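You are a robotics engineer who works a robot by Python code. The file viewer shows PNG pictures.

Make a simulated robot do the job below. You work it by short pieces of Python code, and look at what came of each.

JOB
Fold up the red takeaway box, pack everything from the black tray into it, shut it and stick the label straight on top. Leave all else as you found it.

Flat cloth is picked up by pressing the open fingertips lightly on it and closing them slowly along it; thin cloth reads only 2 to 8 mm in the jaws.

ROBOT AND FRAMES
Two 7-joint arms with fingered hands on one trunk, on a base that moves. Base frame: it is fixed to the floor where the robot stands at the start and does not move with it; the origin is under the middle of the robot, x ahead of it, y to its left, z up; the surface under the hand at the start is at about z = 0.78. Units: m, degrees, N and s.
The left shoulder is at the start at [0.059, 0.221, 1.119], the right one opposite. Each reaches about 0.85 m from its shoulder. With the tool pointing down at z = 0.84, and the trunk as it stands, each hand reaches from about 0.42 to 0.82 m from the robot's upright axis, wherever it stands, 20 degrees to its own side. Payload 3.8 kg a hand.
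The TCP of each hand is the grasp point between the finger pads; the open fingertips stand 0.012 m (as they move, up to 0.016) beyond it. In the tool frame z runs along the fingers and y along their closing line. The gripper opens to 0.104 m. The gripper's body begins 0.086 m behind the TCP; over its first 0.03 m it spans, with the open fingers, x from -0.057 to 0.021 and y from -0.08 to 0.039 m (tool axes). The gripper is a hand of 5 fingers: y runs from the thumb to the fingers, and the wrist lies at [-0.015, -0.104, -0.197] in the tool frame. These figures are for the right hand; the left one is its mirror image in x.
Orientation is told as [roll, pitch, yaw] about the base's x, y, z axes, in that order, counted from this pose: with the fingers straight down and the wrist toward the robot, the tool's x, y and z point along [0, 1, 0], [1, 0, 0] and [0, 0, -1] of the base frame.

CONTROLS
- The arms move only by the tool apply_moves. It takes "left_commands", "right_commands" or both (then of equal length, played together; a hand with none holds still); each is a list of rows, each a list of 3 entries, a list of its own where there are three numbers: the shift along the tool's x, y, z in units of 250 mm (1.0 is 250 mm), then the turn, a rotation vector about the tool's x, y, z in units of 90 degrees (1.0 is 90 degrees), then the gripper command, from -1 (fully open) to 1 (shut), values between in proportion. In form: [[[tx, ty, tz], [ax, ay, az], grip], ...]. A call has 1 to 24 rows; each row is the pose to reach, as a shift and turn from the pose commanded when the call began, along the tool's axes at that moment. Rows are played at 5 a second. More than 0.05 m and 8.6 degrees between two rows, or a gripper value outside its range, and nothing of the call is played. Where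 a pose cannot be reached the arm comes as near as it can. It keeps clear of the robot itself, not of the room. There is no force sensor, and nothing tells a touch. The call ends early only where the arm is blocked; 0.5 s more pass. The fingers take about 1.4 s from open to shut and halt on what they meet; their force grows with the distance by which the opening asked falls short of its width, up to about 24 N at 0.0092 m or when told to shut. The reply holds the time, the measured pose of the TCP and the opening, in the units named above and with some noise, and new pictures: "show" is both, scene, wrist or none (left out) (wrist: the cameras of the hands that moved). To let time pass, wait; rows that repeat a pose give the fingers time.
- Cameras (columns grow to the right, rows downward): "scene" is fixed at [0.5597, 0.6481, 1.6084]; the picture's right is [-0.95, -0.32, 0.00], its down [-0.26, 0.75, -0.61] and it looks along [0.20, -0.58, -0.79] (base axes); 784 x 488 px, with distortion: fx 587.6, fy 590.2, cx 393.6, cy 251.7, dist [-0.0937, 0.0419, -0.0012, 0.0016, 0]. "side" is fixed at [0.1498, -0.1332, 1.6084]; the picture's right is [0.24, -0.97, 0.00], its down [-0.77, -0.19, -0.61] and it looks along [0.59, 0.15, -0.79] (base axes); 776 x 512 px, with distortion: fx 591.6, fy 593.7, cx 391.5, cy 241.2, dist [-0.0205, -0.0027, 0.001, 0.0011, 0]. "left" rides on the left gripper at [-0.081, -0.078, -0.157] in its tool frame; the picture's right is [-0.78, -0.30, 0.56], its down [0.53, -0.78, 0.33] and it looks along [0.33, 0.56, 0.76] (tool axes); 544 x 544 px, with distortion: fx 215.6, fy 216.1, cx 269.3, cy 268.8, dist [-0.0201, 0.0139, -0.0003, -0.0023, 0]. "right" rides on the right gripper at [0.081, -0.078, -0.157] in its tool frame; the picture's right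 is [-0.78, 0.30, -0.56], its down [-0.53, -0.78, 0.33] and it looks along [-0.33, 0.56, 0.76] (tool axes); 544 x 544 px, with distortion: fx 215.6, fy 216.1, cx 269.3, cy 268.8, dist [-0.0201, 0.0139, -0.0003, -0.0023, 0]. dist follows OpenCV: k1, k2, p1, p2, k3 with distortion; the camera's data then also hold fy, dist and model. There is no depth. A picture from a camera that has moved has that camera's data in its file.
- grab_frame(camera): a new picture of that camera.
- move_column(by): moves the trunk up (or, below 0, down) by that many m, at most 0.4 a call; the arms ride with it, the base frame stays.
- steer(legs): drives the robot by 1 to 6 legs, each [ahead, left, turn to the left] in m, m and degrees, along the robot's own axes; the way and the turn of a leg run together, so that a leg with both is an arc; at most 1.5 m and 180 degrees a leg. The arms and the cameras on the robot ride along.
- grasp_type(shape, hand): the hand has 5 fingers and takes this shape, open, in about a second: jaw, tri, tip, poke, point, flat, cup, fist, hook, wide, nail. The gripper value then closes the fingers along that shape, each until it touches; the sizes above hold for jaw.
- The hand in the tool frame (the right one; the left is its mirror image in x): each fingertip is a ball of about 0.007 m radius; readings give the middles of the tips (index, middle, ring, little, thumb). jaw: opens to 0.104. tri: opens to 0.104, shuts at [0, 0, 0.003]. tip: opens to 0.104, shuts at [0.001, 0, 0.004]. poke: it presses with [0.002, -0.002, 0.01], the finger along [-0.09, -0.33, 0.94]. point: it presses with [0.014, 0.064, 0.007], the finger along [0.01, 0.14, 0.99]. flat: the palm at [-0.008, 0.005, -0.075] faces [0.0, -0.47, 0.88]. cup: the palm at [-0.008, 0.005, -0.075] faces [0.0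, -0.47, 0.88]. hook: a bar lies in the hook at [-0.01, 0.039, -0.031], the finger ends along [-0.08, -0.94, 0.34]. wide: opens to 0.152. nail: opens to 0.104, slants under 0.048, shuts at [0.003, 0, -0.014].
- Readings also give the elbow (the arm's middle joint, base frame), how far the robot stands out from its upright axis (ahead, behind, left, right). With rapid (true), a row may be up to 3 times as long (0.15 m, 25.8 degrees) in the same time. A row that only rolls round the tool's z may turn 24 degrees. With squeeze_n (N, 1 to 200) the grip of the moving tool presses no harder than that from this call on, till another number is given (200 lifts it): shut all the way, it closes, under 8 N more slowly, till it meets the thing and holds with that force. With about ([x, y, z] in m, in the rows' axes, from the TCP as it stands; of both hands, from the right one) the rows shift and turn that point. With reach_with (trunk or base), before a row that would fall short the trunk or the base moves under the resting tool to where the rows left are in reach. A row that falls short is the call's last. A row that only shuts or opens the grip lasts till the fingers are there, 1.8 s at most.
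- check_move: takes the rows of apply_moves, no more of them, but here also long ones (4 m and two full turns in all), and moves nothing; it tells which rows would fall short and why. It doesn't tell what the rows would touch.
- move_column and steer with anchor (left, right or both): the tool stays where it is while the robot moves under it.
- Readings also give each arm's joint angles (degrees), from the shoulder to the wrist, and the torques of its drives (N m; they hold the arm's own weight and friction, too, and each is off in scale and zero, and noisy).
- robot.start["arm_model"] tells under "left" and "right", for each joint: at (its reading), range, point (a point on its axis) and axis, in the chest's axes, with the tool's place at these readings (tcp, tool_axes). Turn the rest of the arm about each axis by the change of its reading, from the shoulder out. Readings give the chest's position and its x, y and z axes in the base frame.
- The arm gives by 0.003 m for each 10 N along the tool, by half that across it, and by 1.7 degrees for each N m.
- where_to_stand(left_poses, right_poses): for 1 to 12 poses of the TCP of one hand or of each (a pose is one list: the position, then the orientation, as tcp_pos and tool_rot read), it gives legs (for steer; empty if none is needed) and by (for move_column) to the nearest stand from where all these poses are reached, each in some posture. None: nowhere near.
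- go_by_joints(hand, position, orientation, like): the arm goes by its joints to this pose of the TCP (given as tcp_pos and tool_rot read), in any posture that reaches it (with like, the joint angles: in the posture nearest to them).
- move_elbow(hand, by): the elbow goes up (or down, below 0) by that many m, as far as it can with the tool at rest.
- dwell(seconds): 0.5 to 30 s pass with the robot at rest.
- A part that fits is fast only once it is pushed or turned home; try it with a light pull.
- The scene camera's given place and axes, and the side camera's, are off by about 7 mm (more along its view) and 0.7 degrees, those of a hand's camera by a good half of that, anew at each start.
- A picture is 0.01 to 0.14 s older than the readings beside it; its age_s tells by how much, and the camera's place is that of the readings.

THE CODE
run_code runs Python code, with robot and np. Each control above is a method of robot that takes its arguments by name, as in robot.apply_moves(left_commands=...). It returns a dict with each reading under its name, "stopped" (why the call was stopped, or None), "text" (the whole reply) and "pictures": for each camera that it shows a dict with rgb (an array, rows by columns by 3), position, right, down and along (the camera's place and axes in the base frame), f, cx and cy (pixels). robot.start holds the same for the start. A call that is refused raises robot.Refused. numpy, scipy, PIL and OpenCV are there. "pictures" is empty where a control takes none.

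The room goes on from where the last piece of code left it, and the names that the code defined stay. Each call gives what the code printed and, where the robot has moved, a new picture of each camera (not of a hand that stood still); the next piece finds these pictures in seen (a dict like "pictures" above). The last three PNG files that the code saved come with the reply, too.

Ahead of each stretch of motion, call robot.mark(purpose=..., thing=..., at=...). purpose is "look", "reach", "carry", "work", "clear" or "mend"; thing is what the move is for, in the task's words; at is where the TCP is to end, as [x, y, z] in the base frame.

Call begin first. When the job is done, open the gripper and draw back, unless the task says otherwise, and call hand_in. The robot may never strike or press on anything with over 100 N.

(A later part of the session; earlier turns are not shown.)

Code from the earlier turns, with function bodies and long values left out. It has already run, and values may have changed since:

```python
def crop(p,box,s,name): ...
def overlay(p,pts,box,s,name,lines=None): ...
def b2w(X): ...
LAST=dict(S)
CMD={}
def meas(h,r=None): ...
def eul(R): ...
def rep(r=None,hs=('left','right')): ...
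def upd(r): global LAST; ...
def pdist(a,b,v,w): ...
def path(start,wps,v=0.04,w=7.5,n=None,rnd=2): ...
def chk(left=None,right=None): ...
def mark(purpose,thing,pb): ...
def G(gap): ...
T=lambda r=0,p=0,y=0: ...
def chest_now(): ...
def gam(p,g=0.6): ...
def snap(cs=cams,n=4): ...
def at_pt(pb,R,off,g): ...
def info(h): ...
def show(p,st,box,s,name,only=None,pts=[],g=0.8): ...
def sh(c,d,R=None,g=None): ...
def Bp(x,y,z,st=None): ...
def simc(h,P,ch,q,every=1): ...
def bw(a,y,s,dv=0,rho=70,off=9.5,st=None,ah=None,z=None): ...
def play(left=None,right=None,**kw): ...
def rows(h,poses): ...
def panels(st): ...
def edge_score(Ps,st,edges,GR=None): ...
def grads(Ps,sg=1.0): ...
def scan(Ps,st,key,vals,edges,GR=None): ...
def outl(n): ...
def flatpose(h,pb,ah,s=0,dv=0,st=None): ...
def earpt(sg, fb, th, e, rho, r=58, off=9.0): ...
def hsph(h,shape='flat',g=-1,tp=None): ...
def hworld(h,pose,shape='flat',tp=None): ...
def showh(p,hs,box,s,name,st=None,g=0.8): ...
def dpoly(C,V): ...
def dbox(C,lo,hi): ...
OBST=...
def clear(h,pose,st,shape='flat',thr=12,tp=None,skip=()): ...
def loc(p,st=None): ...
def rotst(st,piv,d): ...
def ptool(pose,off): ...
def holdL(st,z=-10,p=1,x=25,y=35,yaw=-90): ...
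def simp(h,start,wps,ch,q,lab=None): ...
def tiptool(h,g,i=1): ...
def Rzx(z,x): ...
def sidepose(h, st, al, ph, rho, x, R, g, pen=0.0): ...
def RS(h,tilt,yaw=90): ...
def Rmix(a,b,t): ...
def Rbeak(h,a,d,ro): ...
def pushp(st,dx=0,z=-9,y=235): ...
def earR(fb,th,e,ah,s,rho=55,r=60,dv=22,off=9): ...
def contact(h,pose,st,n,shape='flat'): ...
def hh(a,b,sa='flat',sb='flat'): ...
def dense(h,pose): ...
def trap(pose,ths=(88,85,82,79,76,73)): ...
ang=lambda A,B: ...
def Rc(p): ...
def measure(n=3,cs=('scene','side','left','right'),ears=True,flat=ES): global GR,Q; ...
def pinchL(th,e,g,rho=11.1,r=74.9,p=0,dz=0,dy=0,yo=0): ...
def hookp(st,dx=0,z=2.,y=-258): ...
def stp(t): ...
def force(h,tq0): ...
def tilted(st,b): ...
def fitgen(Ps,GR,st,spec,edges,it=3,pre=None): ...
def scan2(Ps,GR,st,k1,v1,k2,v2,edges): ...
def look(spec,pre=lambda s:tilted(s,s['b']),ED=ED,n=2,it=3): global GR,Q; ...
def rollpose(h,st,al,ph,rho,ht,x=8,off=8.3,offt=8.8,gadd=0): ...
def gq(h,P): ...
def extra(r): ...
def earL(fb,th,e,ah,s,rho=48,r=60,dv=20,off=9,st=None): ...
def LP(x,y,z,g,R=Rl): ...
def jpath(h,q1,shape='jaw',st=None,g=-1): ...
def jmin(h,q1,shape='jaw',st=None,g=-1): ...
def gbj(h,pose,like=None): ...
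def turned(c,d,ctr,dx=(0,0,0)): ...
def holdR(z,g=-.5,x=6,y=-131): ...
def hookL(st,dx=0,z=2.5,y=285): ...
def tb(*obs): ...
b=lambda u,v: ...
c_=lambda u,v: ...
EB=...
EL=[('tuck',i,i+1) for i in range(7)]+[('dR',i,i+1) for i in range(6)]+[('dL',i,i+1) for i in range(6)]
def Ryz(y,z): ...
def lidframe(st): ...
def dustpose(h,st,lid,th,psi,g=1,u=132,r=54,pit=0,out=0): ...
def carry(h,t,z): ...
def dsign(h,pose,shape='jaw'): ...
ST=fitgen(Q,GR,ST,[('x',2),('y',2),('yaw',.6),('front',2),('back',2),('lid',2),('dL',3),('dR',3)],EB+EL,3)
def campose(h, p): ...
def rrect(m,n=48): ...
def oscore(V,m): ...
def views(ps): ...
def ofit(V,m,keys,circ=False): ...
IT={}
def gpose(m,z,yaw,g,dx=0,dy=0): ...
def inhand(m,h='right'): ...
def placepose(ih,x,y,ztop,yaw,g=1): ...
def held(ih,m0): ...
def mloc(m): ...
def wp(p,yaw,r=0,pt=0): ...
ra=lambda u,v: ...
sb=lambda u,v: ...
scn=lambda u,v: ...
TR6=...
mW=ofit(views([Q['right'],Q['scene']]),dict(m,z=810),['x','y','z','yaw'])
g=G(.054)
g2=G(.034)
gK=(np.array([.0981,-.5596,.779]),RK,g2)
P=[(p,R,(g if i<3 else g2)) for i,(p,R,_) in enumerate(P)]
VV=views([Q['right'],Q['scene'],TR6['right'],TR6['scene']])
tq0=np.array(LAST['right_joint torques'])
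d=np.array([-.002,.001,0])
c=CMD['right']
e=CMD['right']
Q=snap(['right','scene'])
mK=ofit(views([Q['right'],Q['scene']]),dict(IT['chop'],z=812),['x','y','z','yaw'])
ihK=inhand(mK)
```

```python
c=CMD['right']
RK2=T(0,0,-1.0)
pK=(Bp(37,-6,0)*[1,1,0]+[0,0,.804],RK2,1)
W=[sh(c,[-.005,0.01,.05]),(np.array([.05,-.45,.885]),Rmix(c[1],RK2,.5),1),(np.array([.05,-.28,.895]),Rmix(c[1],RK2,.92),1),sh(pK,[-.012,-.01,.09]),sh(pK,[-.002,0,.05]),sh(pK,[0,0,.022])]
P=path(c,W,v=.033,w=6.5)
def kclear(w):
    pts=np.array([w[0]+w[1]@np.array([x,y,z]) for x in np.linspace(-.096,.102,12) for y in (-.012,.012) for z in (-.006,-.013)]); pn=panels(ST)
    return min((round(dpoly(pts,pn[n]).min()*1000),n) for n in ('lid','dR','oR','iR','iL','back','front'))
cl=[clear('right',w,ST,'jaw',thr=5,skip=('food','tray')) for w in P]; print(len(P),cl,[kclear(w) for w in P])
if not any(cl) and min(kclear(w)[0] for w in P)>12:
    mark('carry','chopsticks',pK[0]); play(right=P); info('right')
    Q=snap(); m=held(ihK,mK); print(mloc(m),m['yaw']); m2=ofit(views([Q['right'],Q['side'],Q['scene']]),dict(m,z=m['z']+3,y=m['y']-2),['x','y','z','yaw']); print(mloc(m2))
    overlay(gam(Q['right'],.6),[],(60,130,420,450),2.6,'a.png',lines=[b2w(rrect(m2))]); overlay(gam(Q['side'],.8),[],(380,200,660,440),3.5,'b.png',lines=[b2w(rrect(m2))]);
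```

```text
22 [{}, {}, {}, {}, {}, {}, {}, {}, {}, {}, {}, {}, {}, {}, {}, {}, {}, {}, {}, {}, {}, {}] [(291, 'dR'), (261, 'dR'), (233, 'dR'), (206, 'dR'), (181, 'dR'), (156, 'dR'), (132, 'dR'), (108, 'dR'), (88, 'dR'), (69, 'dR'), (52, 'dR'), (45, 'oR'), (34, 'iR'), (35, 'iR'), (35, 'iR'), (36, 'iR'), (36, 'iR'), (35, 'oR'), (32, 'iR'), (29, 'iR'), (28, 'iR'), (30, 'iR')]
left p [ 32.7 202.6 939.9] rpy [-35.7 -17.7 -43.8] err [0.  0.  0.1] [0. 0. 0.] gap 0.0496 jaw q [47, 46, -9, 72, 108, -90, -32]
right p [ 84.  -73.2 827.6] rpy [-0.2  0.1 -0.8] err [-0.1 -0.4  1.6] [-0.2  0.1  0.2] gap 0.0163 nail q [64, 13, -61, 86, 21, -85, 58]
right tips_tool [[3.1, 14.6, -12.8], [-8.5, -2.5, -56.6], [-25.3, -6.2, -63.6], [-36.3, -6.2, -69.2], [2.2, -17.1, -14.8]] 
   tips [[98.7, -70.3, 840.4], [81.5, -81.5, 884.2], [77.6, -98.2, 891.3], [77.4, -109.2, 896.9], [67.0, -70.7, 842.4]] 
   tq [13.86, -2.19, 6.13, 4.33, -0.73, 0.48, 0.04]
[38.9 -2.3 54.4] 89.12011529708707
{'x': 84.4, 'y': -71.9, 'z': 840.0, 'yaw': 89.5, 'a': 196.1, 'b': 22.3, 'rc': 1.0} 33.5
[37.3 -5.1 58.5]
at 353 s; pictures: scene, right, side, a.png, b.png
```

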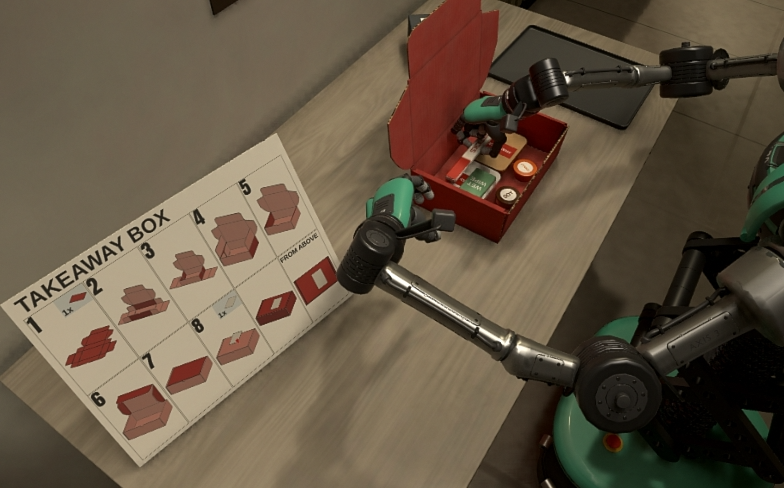

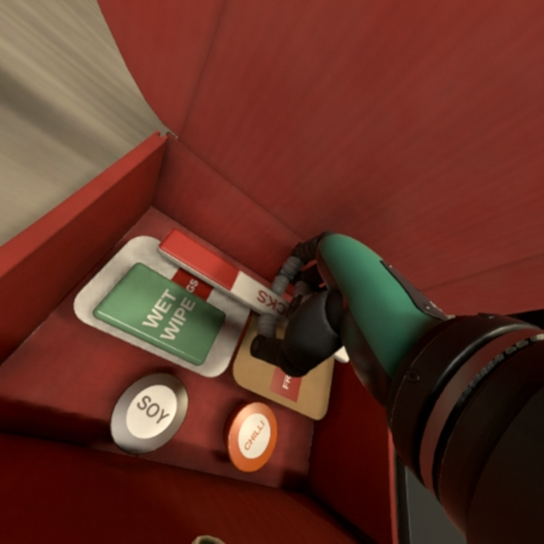

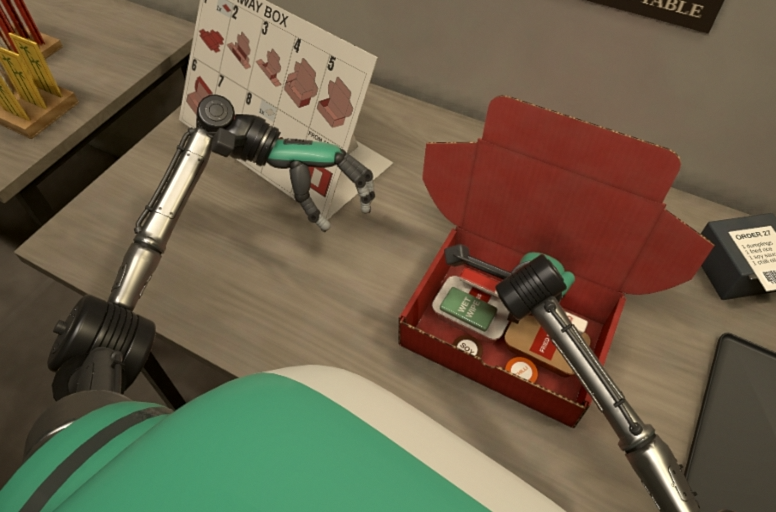

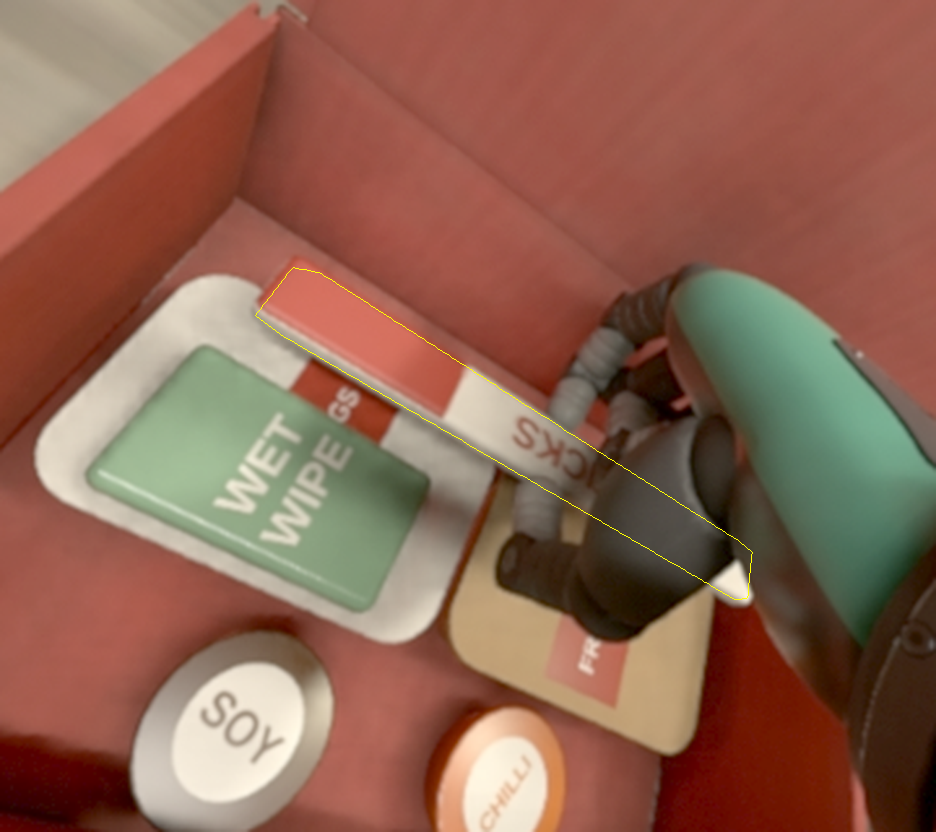

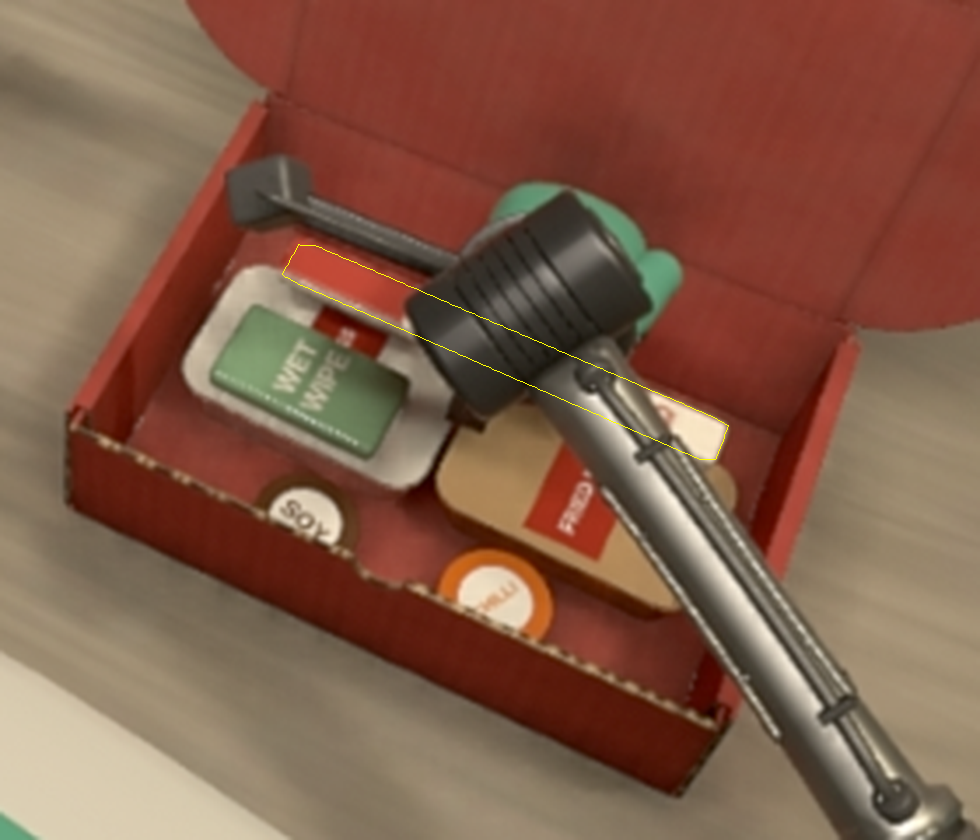

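```python
c=CMD['right']; e=sh(c,[-.001,0,-.0235])
play(right=[sh(c,[-.001,0,-.011]),sh(c,[-.001,0,-.019]),e])
mark('clear','chopsticks',e[0]+[-.03,0,.12])
g=G(.034)
play(right=[sh(e,[0,0,0],g=g)])
if LAST['right_finger_gap']<.029: upd(robot.dwell(seconds=.5))
Q=snap(); GR=grads(Q)
ST=fitgen(Q,GR,ST,[('x',2),('y',2),('yaw',.6),('front',2),('back',2),('lid',2),('tuck',3),('dL',3),('dR',3)],EB+EL,3)
def tuckpose(st,lid,th,psi,g=1,r=55,y=-12,out=0,up=0):
    s=dict(st,lid=lid,tuck=th); o,eu,ey,en=lidframe(s); t=np.radians(th); p=np.radians(psi)
    P=o+(eu*179+ey*y+r*(eu*np.cos(t)+en*np.sin(t)))/1000
    z=-(eu*np.cos(p)+en*np.sin(p)); yy=-en*np.cos(p)+eu*np.sin(p)
    return at_pt(P-z*out/1000+yy*up/1000,Ryz(yy,z),[0,.001,.003],g),s
KT=[(0,0,22),(2,10,38),(4,30,56),(4,60,74),(4,90,86),(3,116,94)]
WT=[tuckpose(ST,*k) for k in KT]
OBST['food']=([0.0,-0.19,0.78],[0.1,0.055,0.82])
for w,s in WT: print(np.round(w[0]*1000),np.round(eul(w[1])),clear('right',w,s,'jaw',thr=25),hh(CMD['left'],w,'jaw','jaw'))
c=CMD['right']; pre=sh(WT[0][0],[-.085,0,.012],R=T(0,-30,0),g=-1)
Wup=[sh(c,[-.002,0,.04]),(np.array([.055,-.075,.93]),T(0,-8,0),g),sh(pre,[-.02,0,-.04],R=T(0,-26,0),g=g)]
simp('right',c,Wup+[pre]+[w for w,s in WT],chest_now(),LAST['right_joint angles'])
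r=chk(right=path(c,Wup+[pre]+[w for w,s in WT],rnd=0))
```

```text
left p [ 32.2 202.5 940. ] rpy [-35.7 -17.7 -43.8] err [-0.5 -0.1  0.2] [0. 0. 0.] gap 0.0496 jaw q [47, 46, -10, 72, 108, -90, -33]
right p [ 83.4 -72.7 803.8] rpy [-0.1 -0.2 -0.7] err [0.2 0.1 1.3] [-0.1 -0.2  0.3] gap 0.0167 nail q [63, 13, -63, 85, 20, -81, 59]
left p [ 32.4 202.7 940. ] rpy [-35.7 -17.7 -43.8] err [-0.3  0.   0.2] [0. 0. 0.] gap 0.0496 jaw q [47, 46, -10, 72, 108, -90, -33]
right p [ 83.2 -72.7 803.6] rpy [-0.1 -0.1 -0.7] err [0.1 0.2 1.1] [-0.1 -0.1  0.3] gap 0.0387 nail q [63, 13, -63, 85, 20, -82, 59]
{'x': 48.3, 'y': -67.0, 'yaw': -0.3, 'front': 84.6, 'back': 84.8, 'lid': -0.2, 'tuck': 0.4, 'dL': 5.8, 'dR': -0.5}
[ 166.  -80. 1100.] [  0. -17.  -0.] {'tuck': 'little -6'} 283
[ 148.  -79. 1099.] [ -0. -35.  -0.] {'tuck': 'little -8'} 258
[ 121.  -79. 1092.] [ -0. -55.  -0.] {'tuck': 'little -7'} 235
[ 100.  -79. 1072.] [ -0. -73.  -0.] {'tuck': 'little -3'} 211
[  92.  -79. 1044.] [ -0. -85.  -0.] {'tuck': 'index -2'} 193
[ 100.  -79. 1020.] [180. -88. 180.] {'front': 'wrist 16', 'tuck': 'index -3'} 182
  r 0 [ 81 -73 843] [ 65  13 -61  88  22 -86  58] e0.0/0.1 elb [-0.2  -0.35  0.97] wr [-0.02 -0.09  1.04]
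  r 1 [ 55 -75 930] [ 69  17 -60 103  21 -95  61] e0.0/0.0 elb [-0.2  -0.37  0.99] wr [-0.08 -0.09  1.11]
  r 2 [  61  -80 1072] [ 79  17 -57 111  15 -99  60] e0.0/0.0 elb [-0.18 -0.37  1.04] wr [-0.12 -0.09  1.2 ]
  r 3 [  81  -80 1112] [ 83  16 -56 107  15 -97  58] e0.0/0.0 elb [-0.17 -0.37  1.06] wr [-0.11 -0.09  1.23]
  r 4 [ 166  -80 1100] [ 90   7 -52  76  25 -89  47] e0.0/0.0 elb [-0.16 -0.32  1.09] wr [ 0.01 -0.09  1.26]
  r 5 [ 148  -79 1099] [ 83  15 -58  96   9 -84  58] e0.0/0.0 elb [-0.17 -0.36  1.05] wr [-0.05 -0.09  1.2 ]
  r 6 [ 121  -79 1092] [ 76  22 -67 109 -16 -79  71] e0.0/0.0 elb [-0.19 -0.39  1.02] wr [-0.1  -0.09  1.12]
  r 7 [ 100  -79 1072] [ 70  25 -76 110 -44 -77  85] e0.0/0.0 elb [-0.21 -0.41  0.99] wr [-0.12 -0.09  1.03]
  r 8 [  92  -79 1044] [ 67  24 -83 103 -63 -79  97] e0.0/0.0 elb [-0.21 -0.41  0.98] wr [-0.11 -0.09  0.96]
  r 9 [ 100  -79 1020] [ 66  22 -87  93 -73 -81 107] e0.0/0.0 elb [-0.22 -0.39  0.97] wr [-0.09 -0.09  0.91]
every row is in reach
right fingertips at the last pose, as now bent (base frame): [[0.667, -0.217, 1.043], [0.633, -0.22, 1.015], [0.619, -0.233, 1.011], [0.61, -0.242, 1.009], [0.668, -0.219, 0.99]]
at 355 s; pictures: scene, right, side
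```

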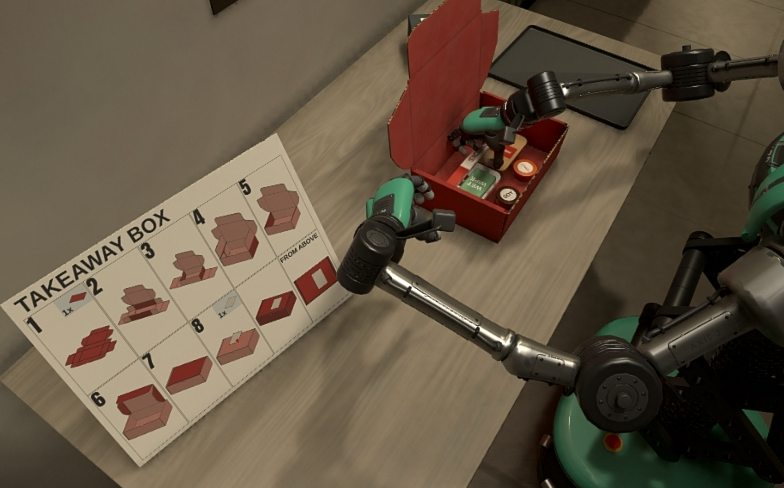

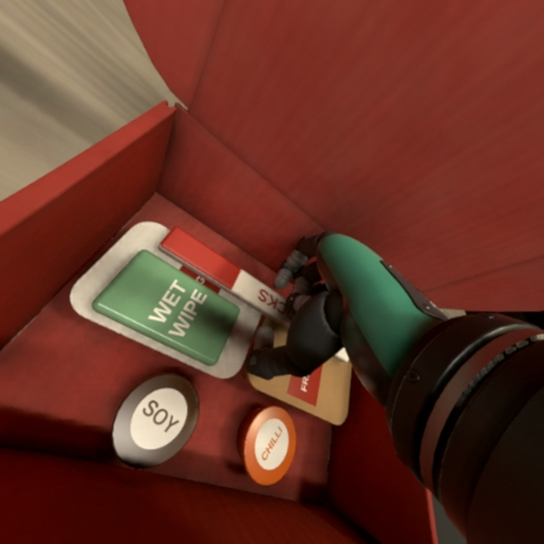

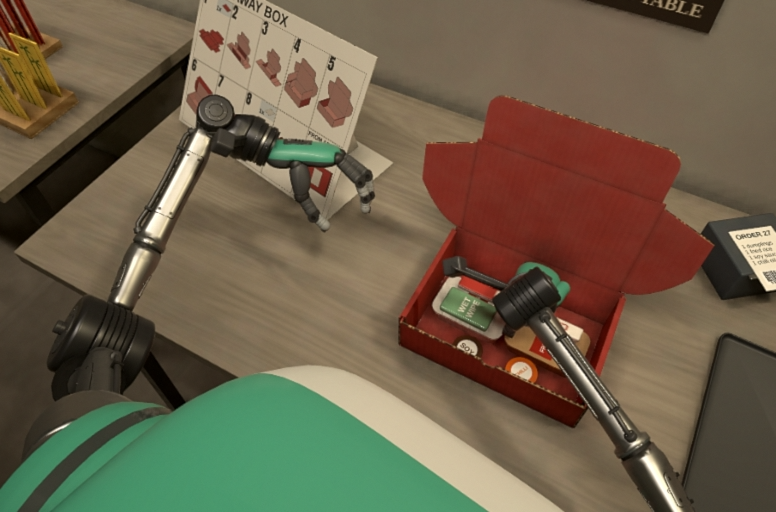

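```python
KT=[(0,0,20),(2,10,36),(4,30,54),(4,60,72),(4,90,84),(3,115,91)]
WT=[tuckpose(ST,*k) for k in KT]
c=CMD['right']; pre=sh(WT[0][0],[-.095,0,.018],R=T(0,-28,0),g=g)
Wup=[sh(c,[-.002,0,.045]),(np.array([.055,-.075,.93]),T(0,-8,0),g),pre]
P=path(c,Wup,v=.042); cl=[clear('right',w,ST,'jaw',thr=6,skip=('food','tray')) for w in P]; print(len(P),cl)
gT=sh(WT[0][0],[0,0,0],g=G(.05))
Pa=[sh(pre,[.03,0,.001],g=-1),sh(pre,[.06,0,.001],R=T(0,-25,0),g=-1),sh(gT,[-.010,0,.014],R=T(0,-21,0),g=-1),sh(gT,[0,0,.008],g=-1)]
print([clear('right',w,ST,'jaw',thr=20,skip=('food','tray')) for w in [sh(pre,[0,0,0],g=-1)]+Pa+[gT]])
if not any(cl):
    mark('reach','tuck flap of the lid',WT[0][0][0]); play(right=P)
    upd(robot.grasp_type(shape='tri',hand='right')); c=CMD['right']; CMD['right']=(c[0],c[1],-1); rep(); info('right')
    Q=snap(); PK=Q; GR=grads(Q)
    ST=fitgen(Q,GR,ST,[('x',2),('y',2),('yaw',.6),('front',2),('back',2),('lid',2),('tuck',3),('dL',3),('dR',3)],EB+EL,3)
    crop(gam(Q['scene'],.8),(420,60,600,250),5,'b.png'); show(Q['right'],ST,(0,0,544,544),1.7,'a.png')
```

```text
8 [{'lid': 'middle 6'}, {}, {}, {}, {}, {}, {}, {}]
[{}, {}, {'tuck': 'middle 18'}, {}, {}, {'tuck': 'little 16'}]
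at 355 s; pictures: none, as the robot has not moved
```

```python
Wup=[sh(c,[-.002,0,.02]),sh(c,[-.014,0,.06]),(np.array([.05,-.075,.93]),T(0,-8,0),g),pre]
P=path(c,Wup,v=.042); cl=[clear('right',w,ST,'jaw',thr=6,skip=('food','tray')) for w in P]; print(len(P),cl,np.round(loc(P[0][0])))
if not any(cl):
    mark('reach','tuck flap of the lid',WT[0][0][0]); play(right=P)
    upd(robot.grasp_type(shape='tri',hand='right')); c=CMD['right']; CMD['right']=(c[0],c[1],-1); rep(); info('right')
    Q=snap(); PK=Q; GR=grads(Q)
    ST=fitgen(Q,GR,ST,[('x',2),('y',2),('yaw',.6),('front',2),('back',2),('lid',2),('tuck',3),('dL',3),('dR',3)],EB+EL,3)
    crop(gam(Q['scene'],.8),(420,60,600,250),5,'b.png'); show(Q['right'],ST,(0,0,544,544),1.7,'a.png')
```

```text
8 [{}, {}, {}, {}, {}, {}, {}, {}] [27. -6. 60.]
left p [ 32.4 202.9 939.8] rpy [-35.7 -17.7 -43.8] err [-0.3  0.2  0. ] [0. 0. 0.] gap 0.0496 jaw q [47, 46, -10, 72, 108, -90, -33]
right p [  73.4  -75.1 1114.7] rpy [ -0.1 -28.    0.1] err [ 2.2  4.4 -3.1] [-0.1 -0.   0.1] gap 0.0343 nail q [84, 14, -55, 106, 16, -100, 57]
left p [ 32.6 202.7 939.9] rpy [-35.7 -17.7 -43.8] err [-0.1  0.1  0.1] [0. 0. 0.] gap 0.0496 jaw q [47, 46, -10, 72, 108, -90, -33]
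right p [  73.1  -75.3 1114.4] rpy [ -0.2 -27.9   0.1] err [ 1.9  4.2 -3.4] [-0.2  0.1  0. ] gap 0.0946 tri q [84, 14, -55, 106, 16, -100, 57]
right tips_tool [[8.4, 57.9, 2.6], [-8.8, 52.4, 3.8], [-25.2, -6.8, -55.9], [-35.3, -7.9, -62.4], [0.9, -58.3, 2.1]] 
   tips [[125.5, -66.8, 1139.2], [121.2, -84.0, 1135.6], [40.9, -100.4, 1160.7], [36.9, -110.4, 1166.0], [22.5, -74.5, 1085.3]] 
   tq [13.82, -1.16, 6.64, 1.27, -0.91, 0.58, 0.02]
{'x': 47.9, 'y': -67.2, 'yaw': -0.3, 'front': 85.1, 'back': 84.7, 'lid': -0.1, 'tuck': 0.2, 'dL': 5.0, 'dR': -1.0}
at 364 s; pictures: scene, right, side, b.png, a.png
```

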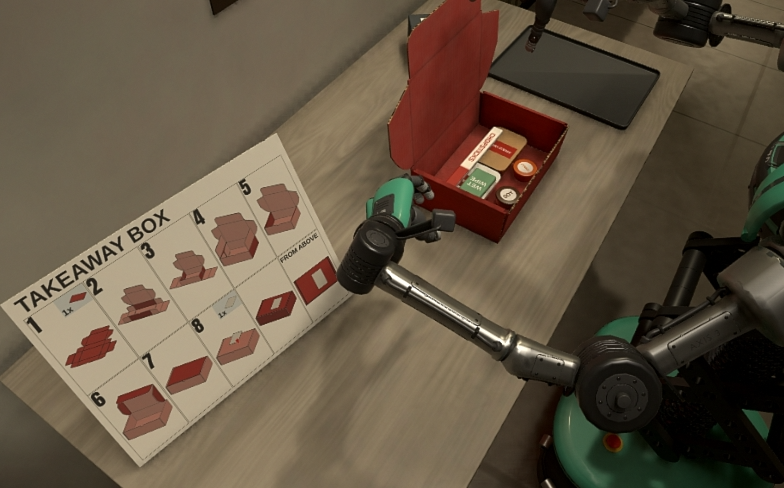

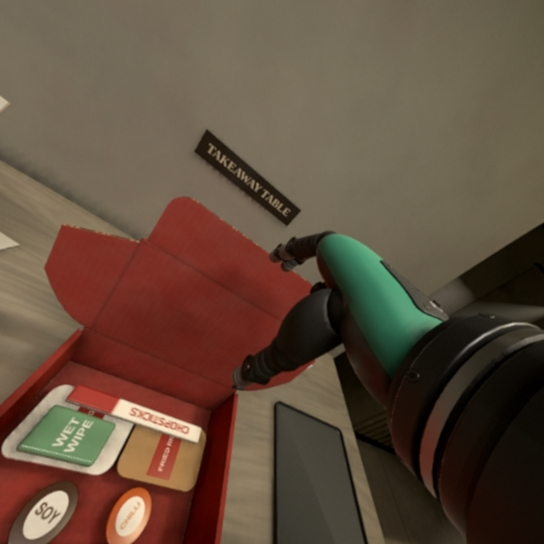

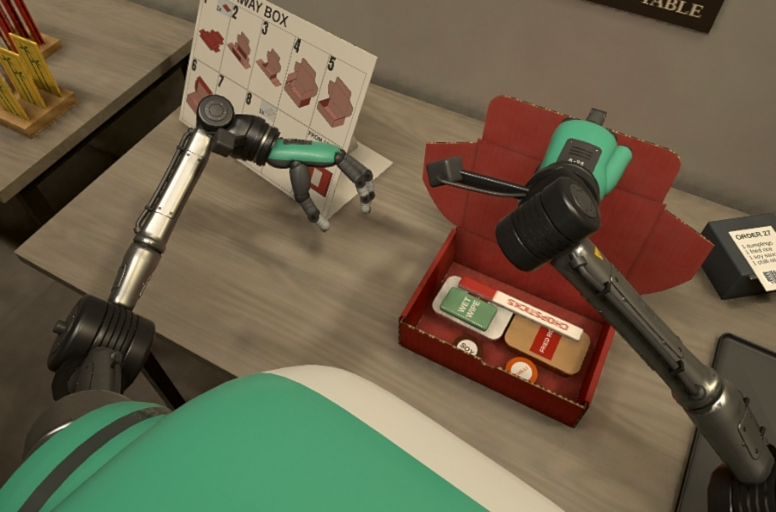

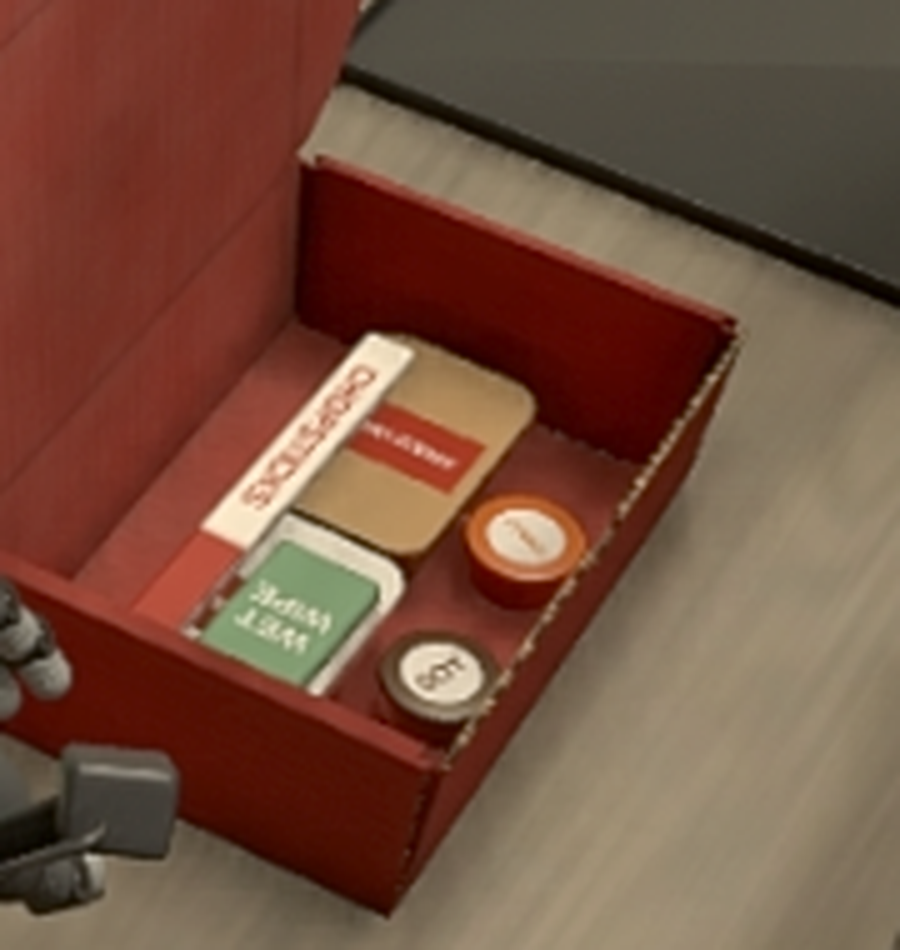

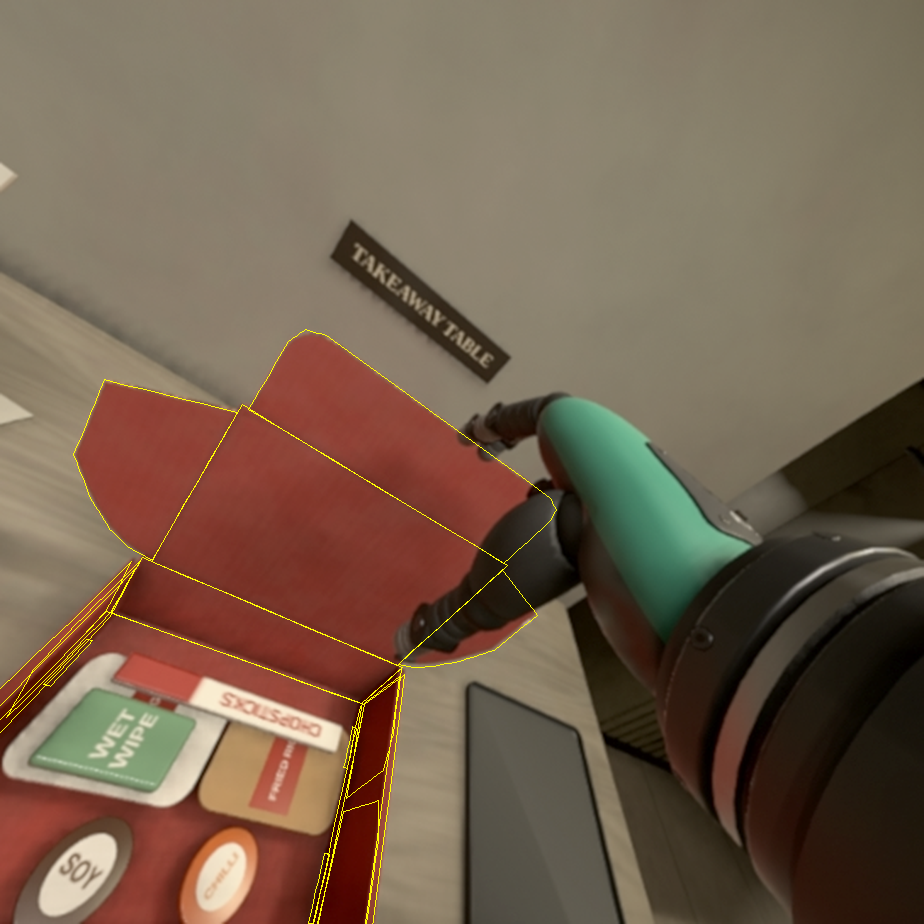

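```python
WT=[tuckpose(ST,*k) for k in KT]; gT=WT[0][0]; c=CMD['right']
Pa=[sh(c,[.025,0,.006]),sh(c,[.055,0,.007],R=T(0,-24,0)),sh(gT,[-.016,0,.018],R=T(0,-19,0),g=-1),sh(gT,[-.004,0,.008],g=G(.07)),sh(gT,[-.001,0,.001],g=G(.04)),sh(gT,[-.001,0,0],g=G(.04)),sh(gT,[-.001,0,0],g=1)]
play(right=Pa,squeeze_n=200); info('right')
Q=snap(); GR=grads(Q); S3=fitgen(Q,GR,ST,[('lid',4),('tuck',12),('back',2)],EL,3)
show(Q['left'],S3,(180,40,400,260),4,'a.png'); show(Q['right'],S3,(0,100,400,500),2.2,'b.png');
```

```text
left p [ 32.7 202.8 939.9] rpy [-35.7 -17.7 -43.8] err [-0.1  0.2  0.1] [0. 0. 0.] gap 0.0496 jaw q [47, 46, -10, 72, 108, -90, -33]
right p [ 166.6  -77.1 1097.9] rpy [ -0.2 -14.6   0.1] err [ 1.2  2.7 -1.9] [-0.2  0.1  0.4] gap 0.0001 tri q [90, 5, -50, 74, 25, -90, 45]
right tips_tool [[3.1, 3.0, 3.5], [-8.8, 3.4, 3.0], [-25.5, -6.7, -59.9], [-36.7, -7.1, -65.4], [-1.1, -8.8, 2.2]] 
   tips [[170.4, -74.0, 1095.3], [170.7, -85.9, 1095.9], [145.1, -102.5, 1154.3], [143.3, -113.7, 1159.5], [158.7, -78.3, 1093.6]] 
   tq [17.5, -0.89, 6.49, 2.79, -0.99, 0.83, -0.01]
{'lid': 0.9, 'tuck': 1.2, 'back': 84.7}
at 370 s; pictures: scene, right, side, a.png, b.png
```

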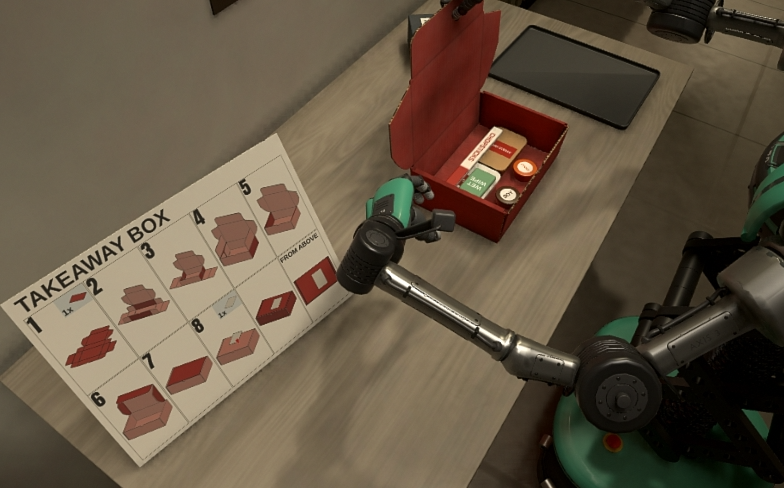

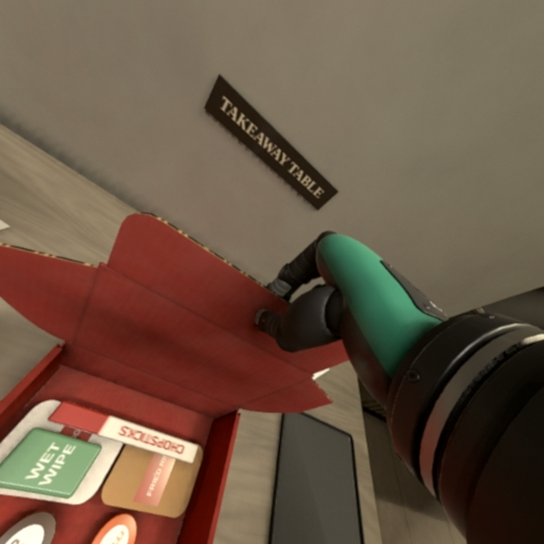

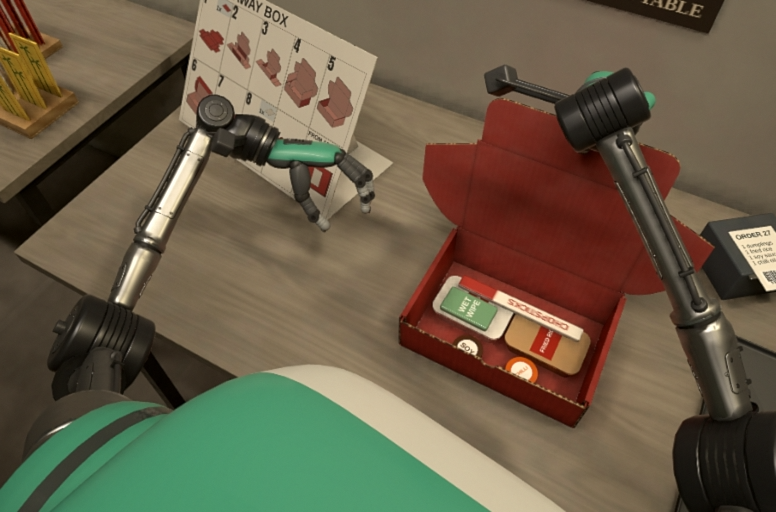

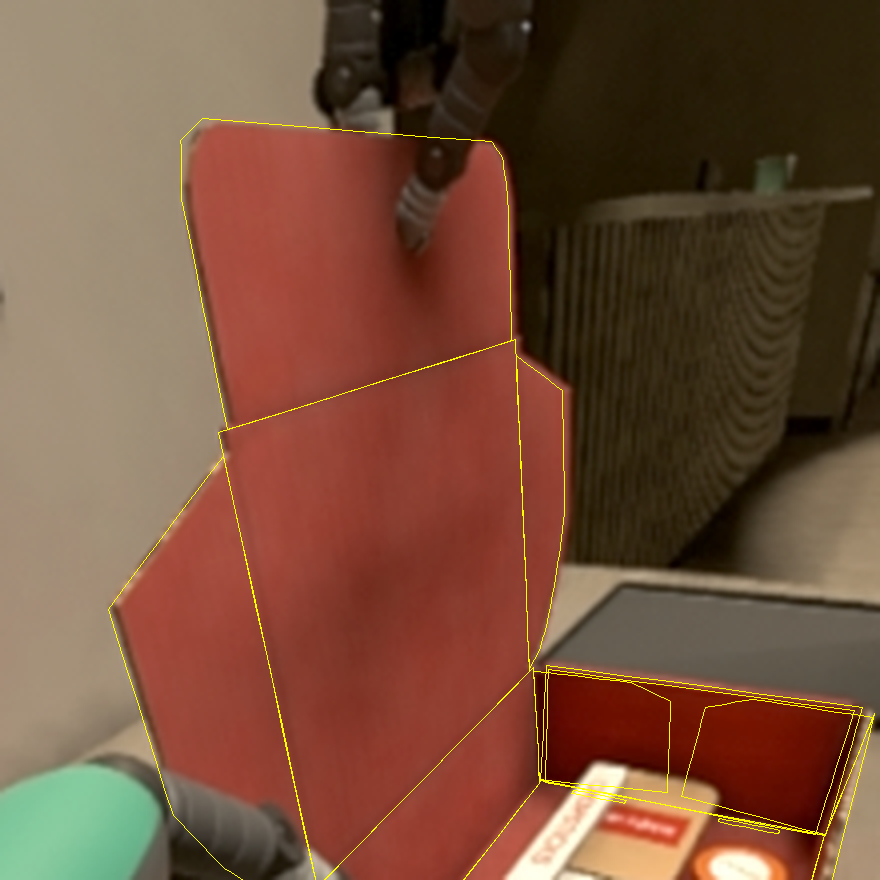

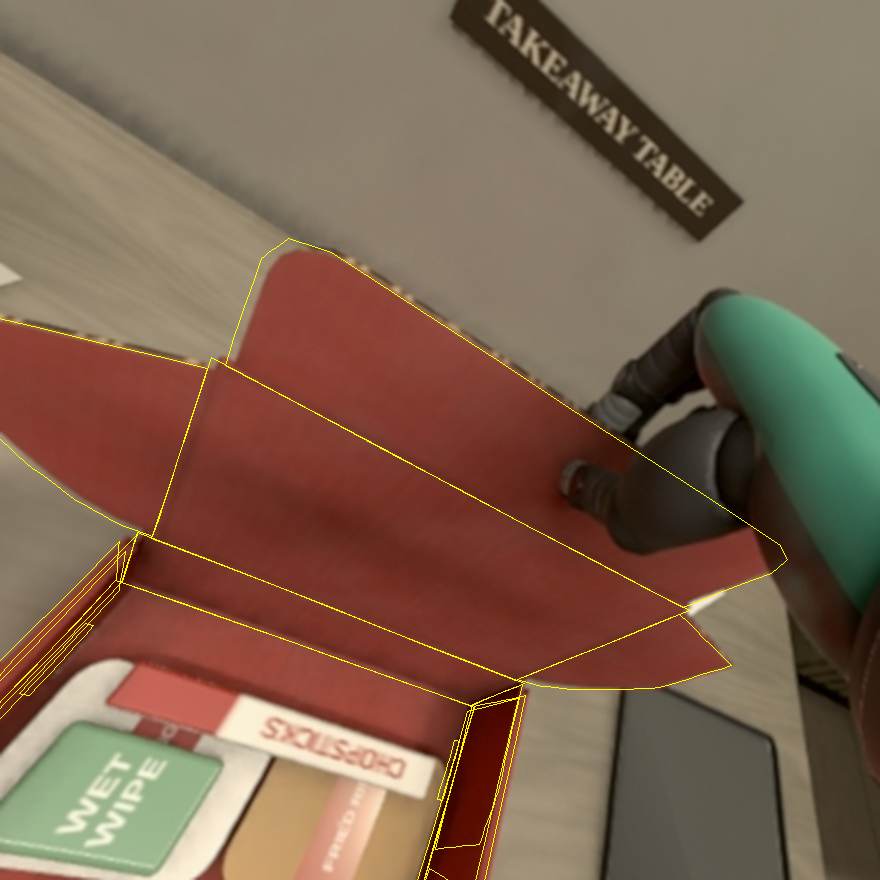

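```python
def tuckpose(st,lid,th,psi,g=1,r=53,y=-12,out=0,up=0):
    s=dict(st,lid=lid,tuck=th); o,eu,ey,en=lidframe(s); t=np.radians(th); p=np.radians(psi)
    P=o+(eu*179+ey*y+r*(eu*np.cos(t)+en*np.sin(t)))/1000
    z=-(eu*np.cos(p)+en*np.sin(p)); yy=-en*np.cos(p)+eu*np.sin(p)
    return at_pt(P-z*out/1000+yy*up/1000,Ryz(yy,z),[0,-.0027,.003],g),s
tq0=np.array(LAST['right_joint torques'])
KT=[(1.5,4,29),(2,10,37),(2.5,18,45),(3,27,52),(3,36,58),(3,45,63)]
P=[sh(tuckpose(ST,*k)[0],[0,0,-.0005]) for k in KT]
print([round(pdist(a,b,.05,8.6),2) for a,b in zip([CMD['right']]+P[:-1],P)])
P=path(CMD['right'],P,v=.012,w=6,rnd=0)
mark('work','crease the tuck flap',tuckpose(ST,3,115,91)[0][0]); play(right=P); info('right'); print(force('right',tq0))
Q=snap(); GR=grads(Q); S3=dict(ST,lid=3,tuck=45); scan2(Q,GR,S3,'lid',np.arange(-4,18,1.),'tuck',np.arange(0,70,2.),EL)
S3=fitgen(Q,GR,S3,[('x',3),('yaw',1),('lid',2),('tuck',4),('back',2)],EB+EL,3)
show(Q['left'],S3,(180,40,420,340),3,'a.png'); show(Q['scene'],S3,(380,0,620,250),3.6,'b.png');
```

```text
[np.float64(1.22), np.float64(0.99), np.float64(0.99), np.float64(0.87), np.float64(0.7), np.float64(0.58)]
left p [ 33.  200.3 940.3] rpy [-35.7 -17.7 -43.8] err [ 0.3 -2.3  0.5] [0. 0. 0.] gap 0.0496 jaw q [47, 46, -10, 72, 108, -90, -32]
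right p [ 114.9  -78.2 1087.4] rpy [ -0.3 -60.9   0.1] err [-1.5  1.4  2.1] [-0.1 -0.2  0.2] gap 0.0001 tri q [74, 23, -69, 110, -24, -78, 74]
right tips_tool [[10.2, 3.2, 4.1], [-8.7, 3.9, 3.2], [-25.2, -4.0, -65.4], [-36.9, -5.5, -69.6], [-0.1, -7.9, 2.0]] 
   tips [[120.1, -68.0, 1088.2], [119.6, -86.9, 1089.3], [55.8, -103.2, 1115.8], [51.4, -114.9, 1116.5], [112.8, -78.3, 1079.5]] 
   tq [11.01, -1.86, 5.4, 1.81, -0.32, 0.6, -0.06]
[-1.2  0.8 -7.5]
lid 5.0 tuck 38.0 contrast 1.81
{'x': 52.7, 'yaw': -0.8, 'lid': 6.4, 'tuck': 37.1, 'back': 85.0}
at 372 s; pictures: scene, right, side, a.png, b.png
```

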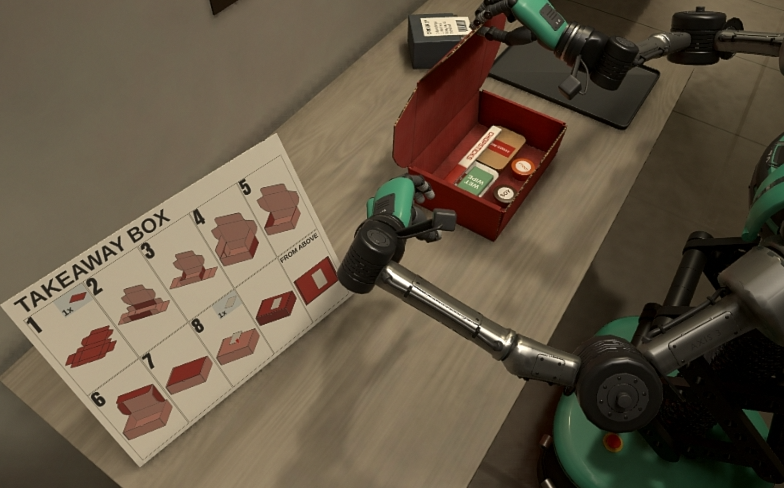

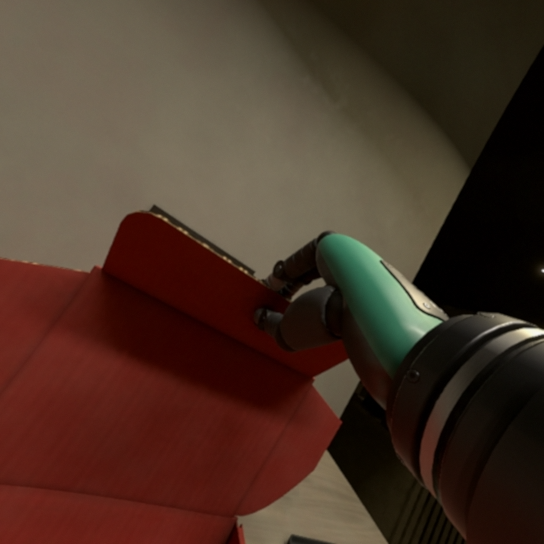

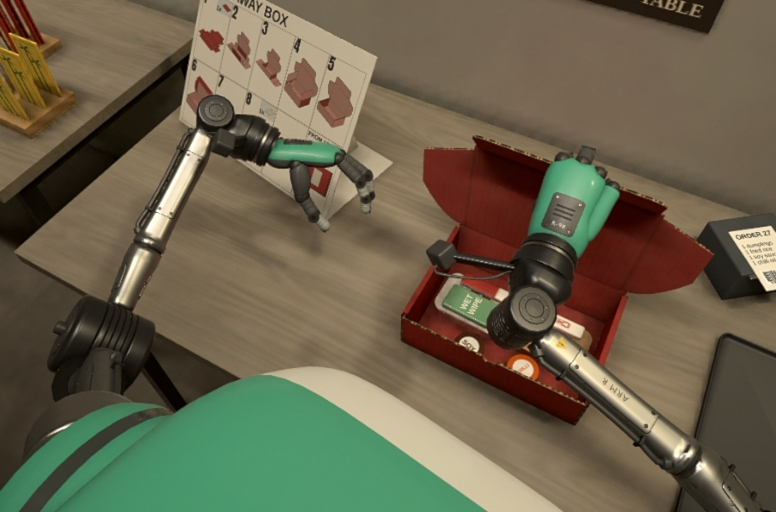

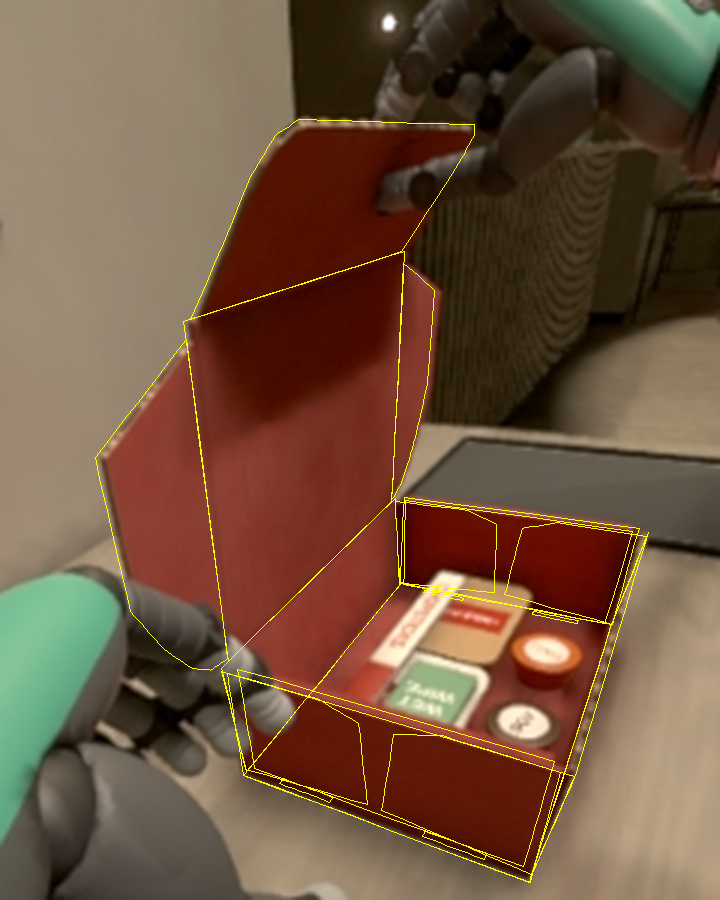

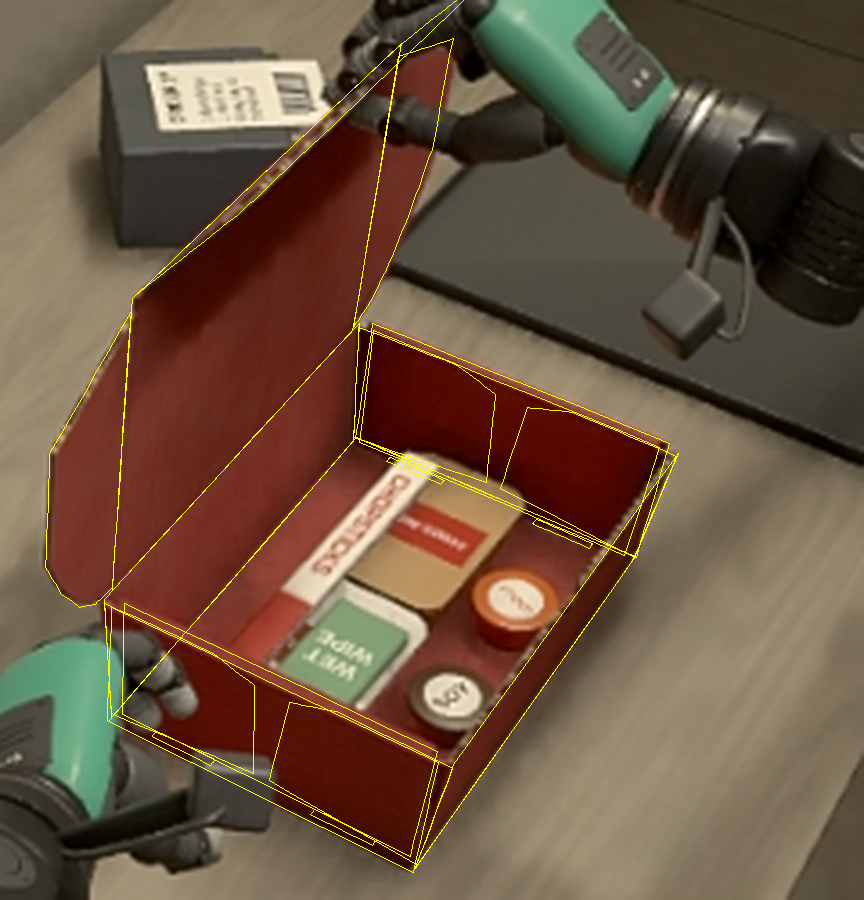

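```python
S3=fitgen(Q,GR,S3,[('x',6),('y',3),('yaw',1.5),('z',3),('front',3)],EB,3)
S3=fitgen(Q,GR,S3,[('lid',3),('tuck',4),('back',2)],EL,3)
o,eu,ey,en=lidframe(S3); cr=o+eu*.179; p,R=meas('right'); pp=p+R@np.array([0,-.0027,.003]); d=pp-cr
print('r',np.hypot(d@eu,d@en)*1000,'th',np.degrees(np.arctan2(d@en,d@eu)))
show(Q['side'],S3,(380,100,740,440),2.6,'a.png'); show(Q['scene'],S3,(380,0,620,250),3.6,'b.png');
```

```text
{'x': 52.2, 'y': -69.0, 'yaw': -0.6, 'z': -3.5, 'front': 87.8}
{'lid': 5.4, 'tuck': 36.9, 'back': 85.0}
r 54.84783550652161 th 36.4096070141044
at 372 s; pictures: a.png, b.png
```

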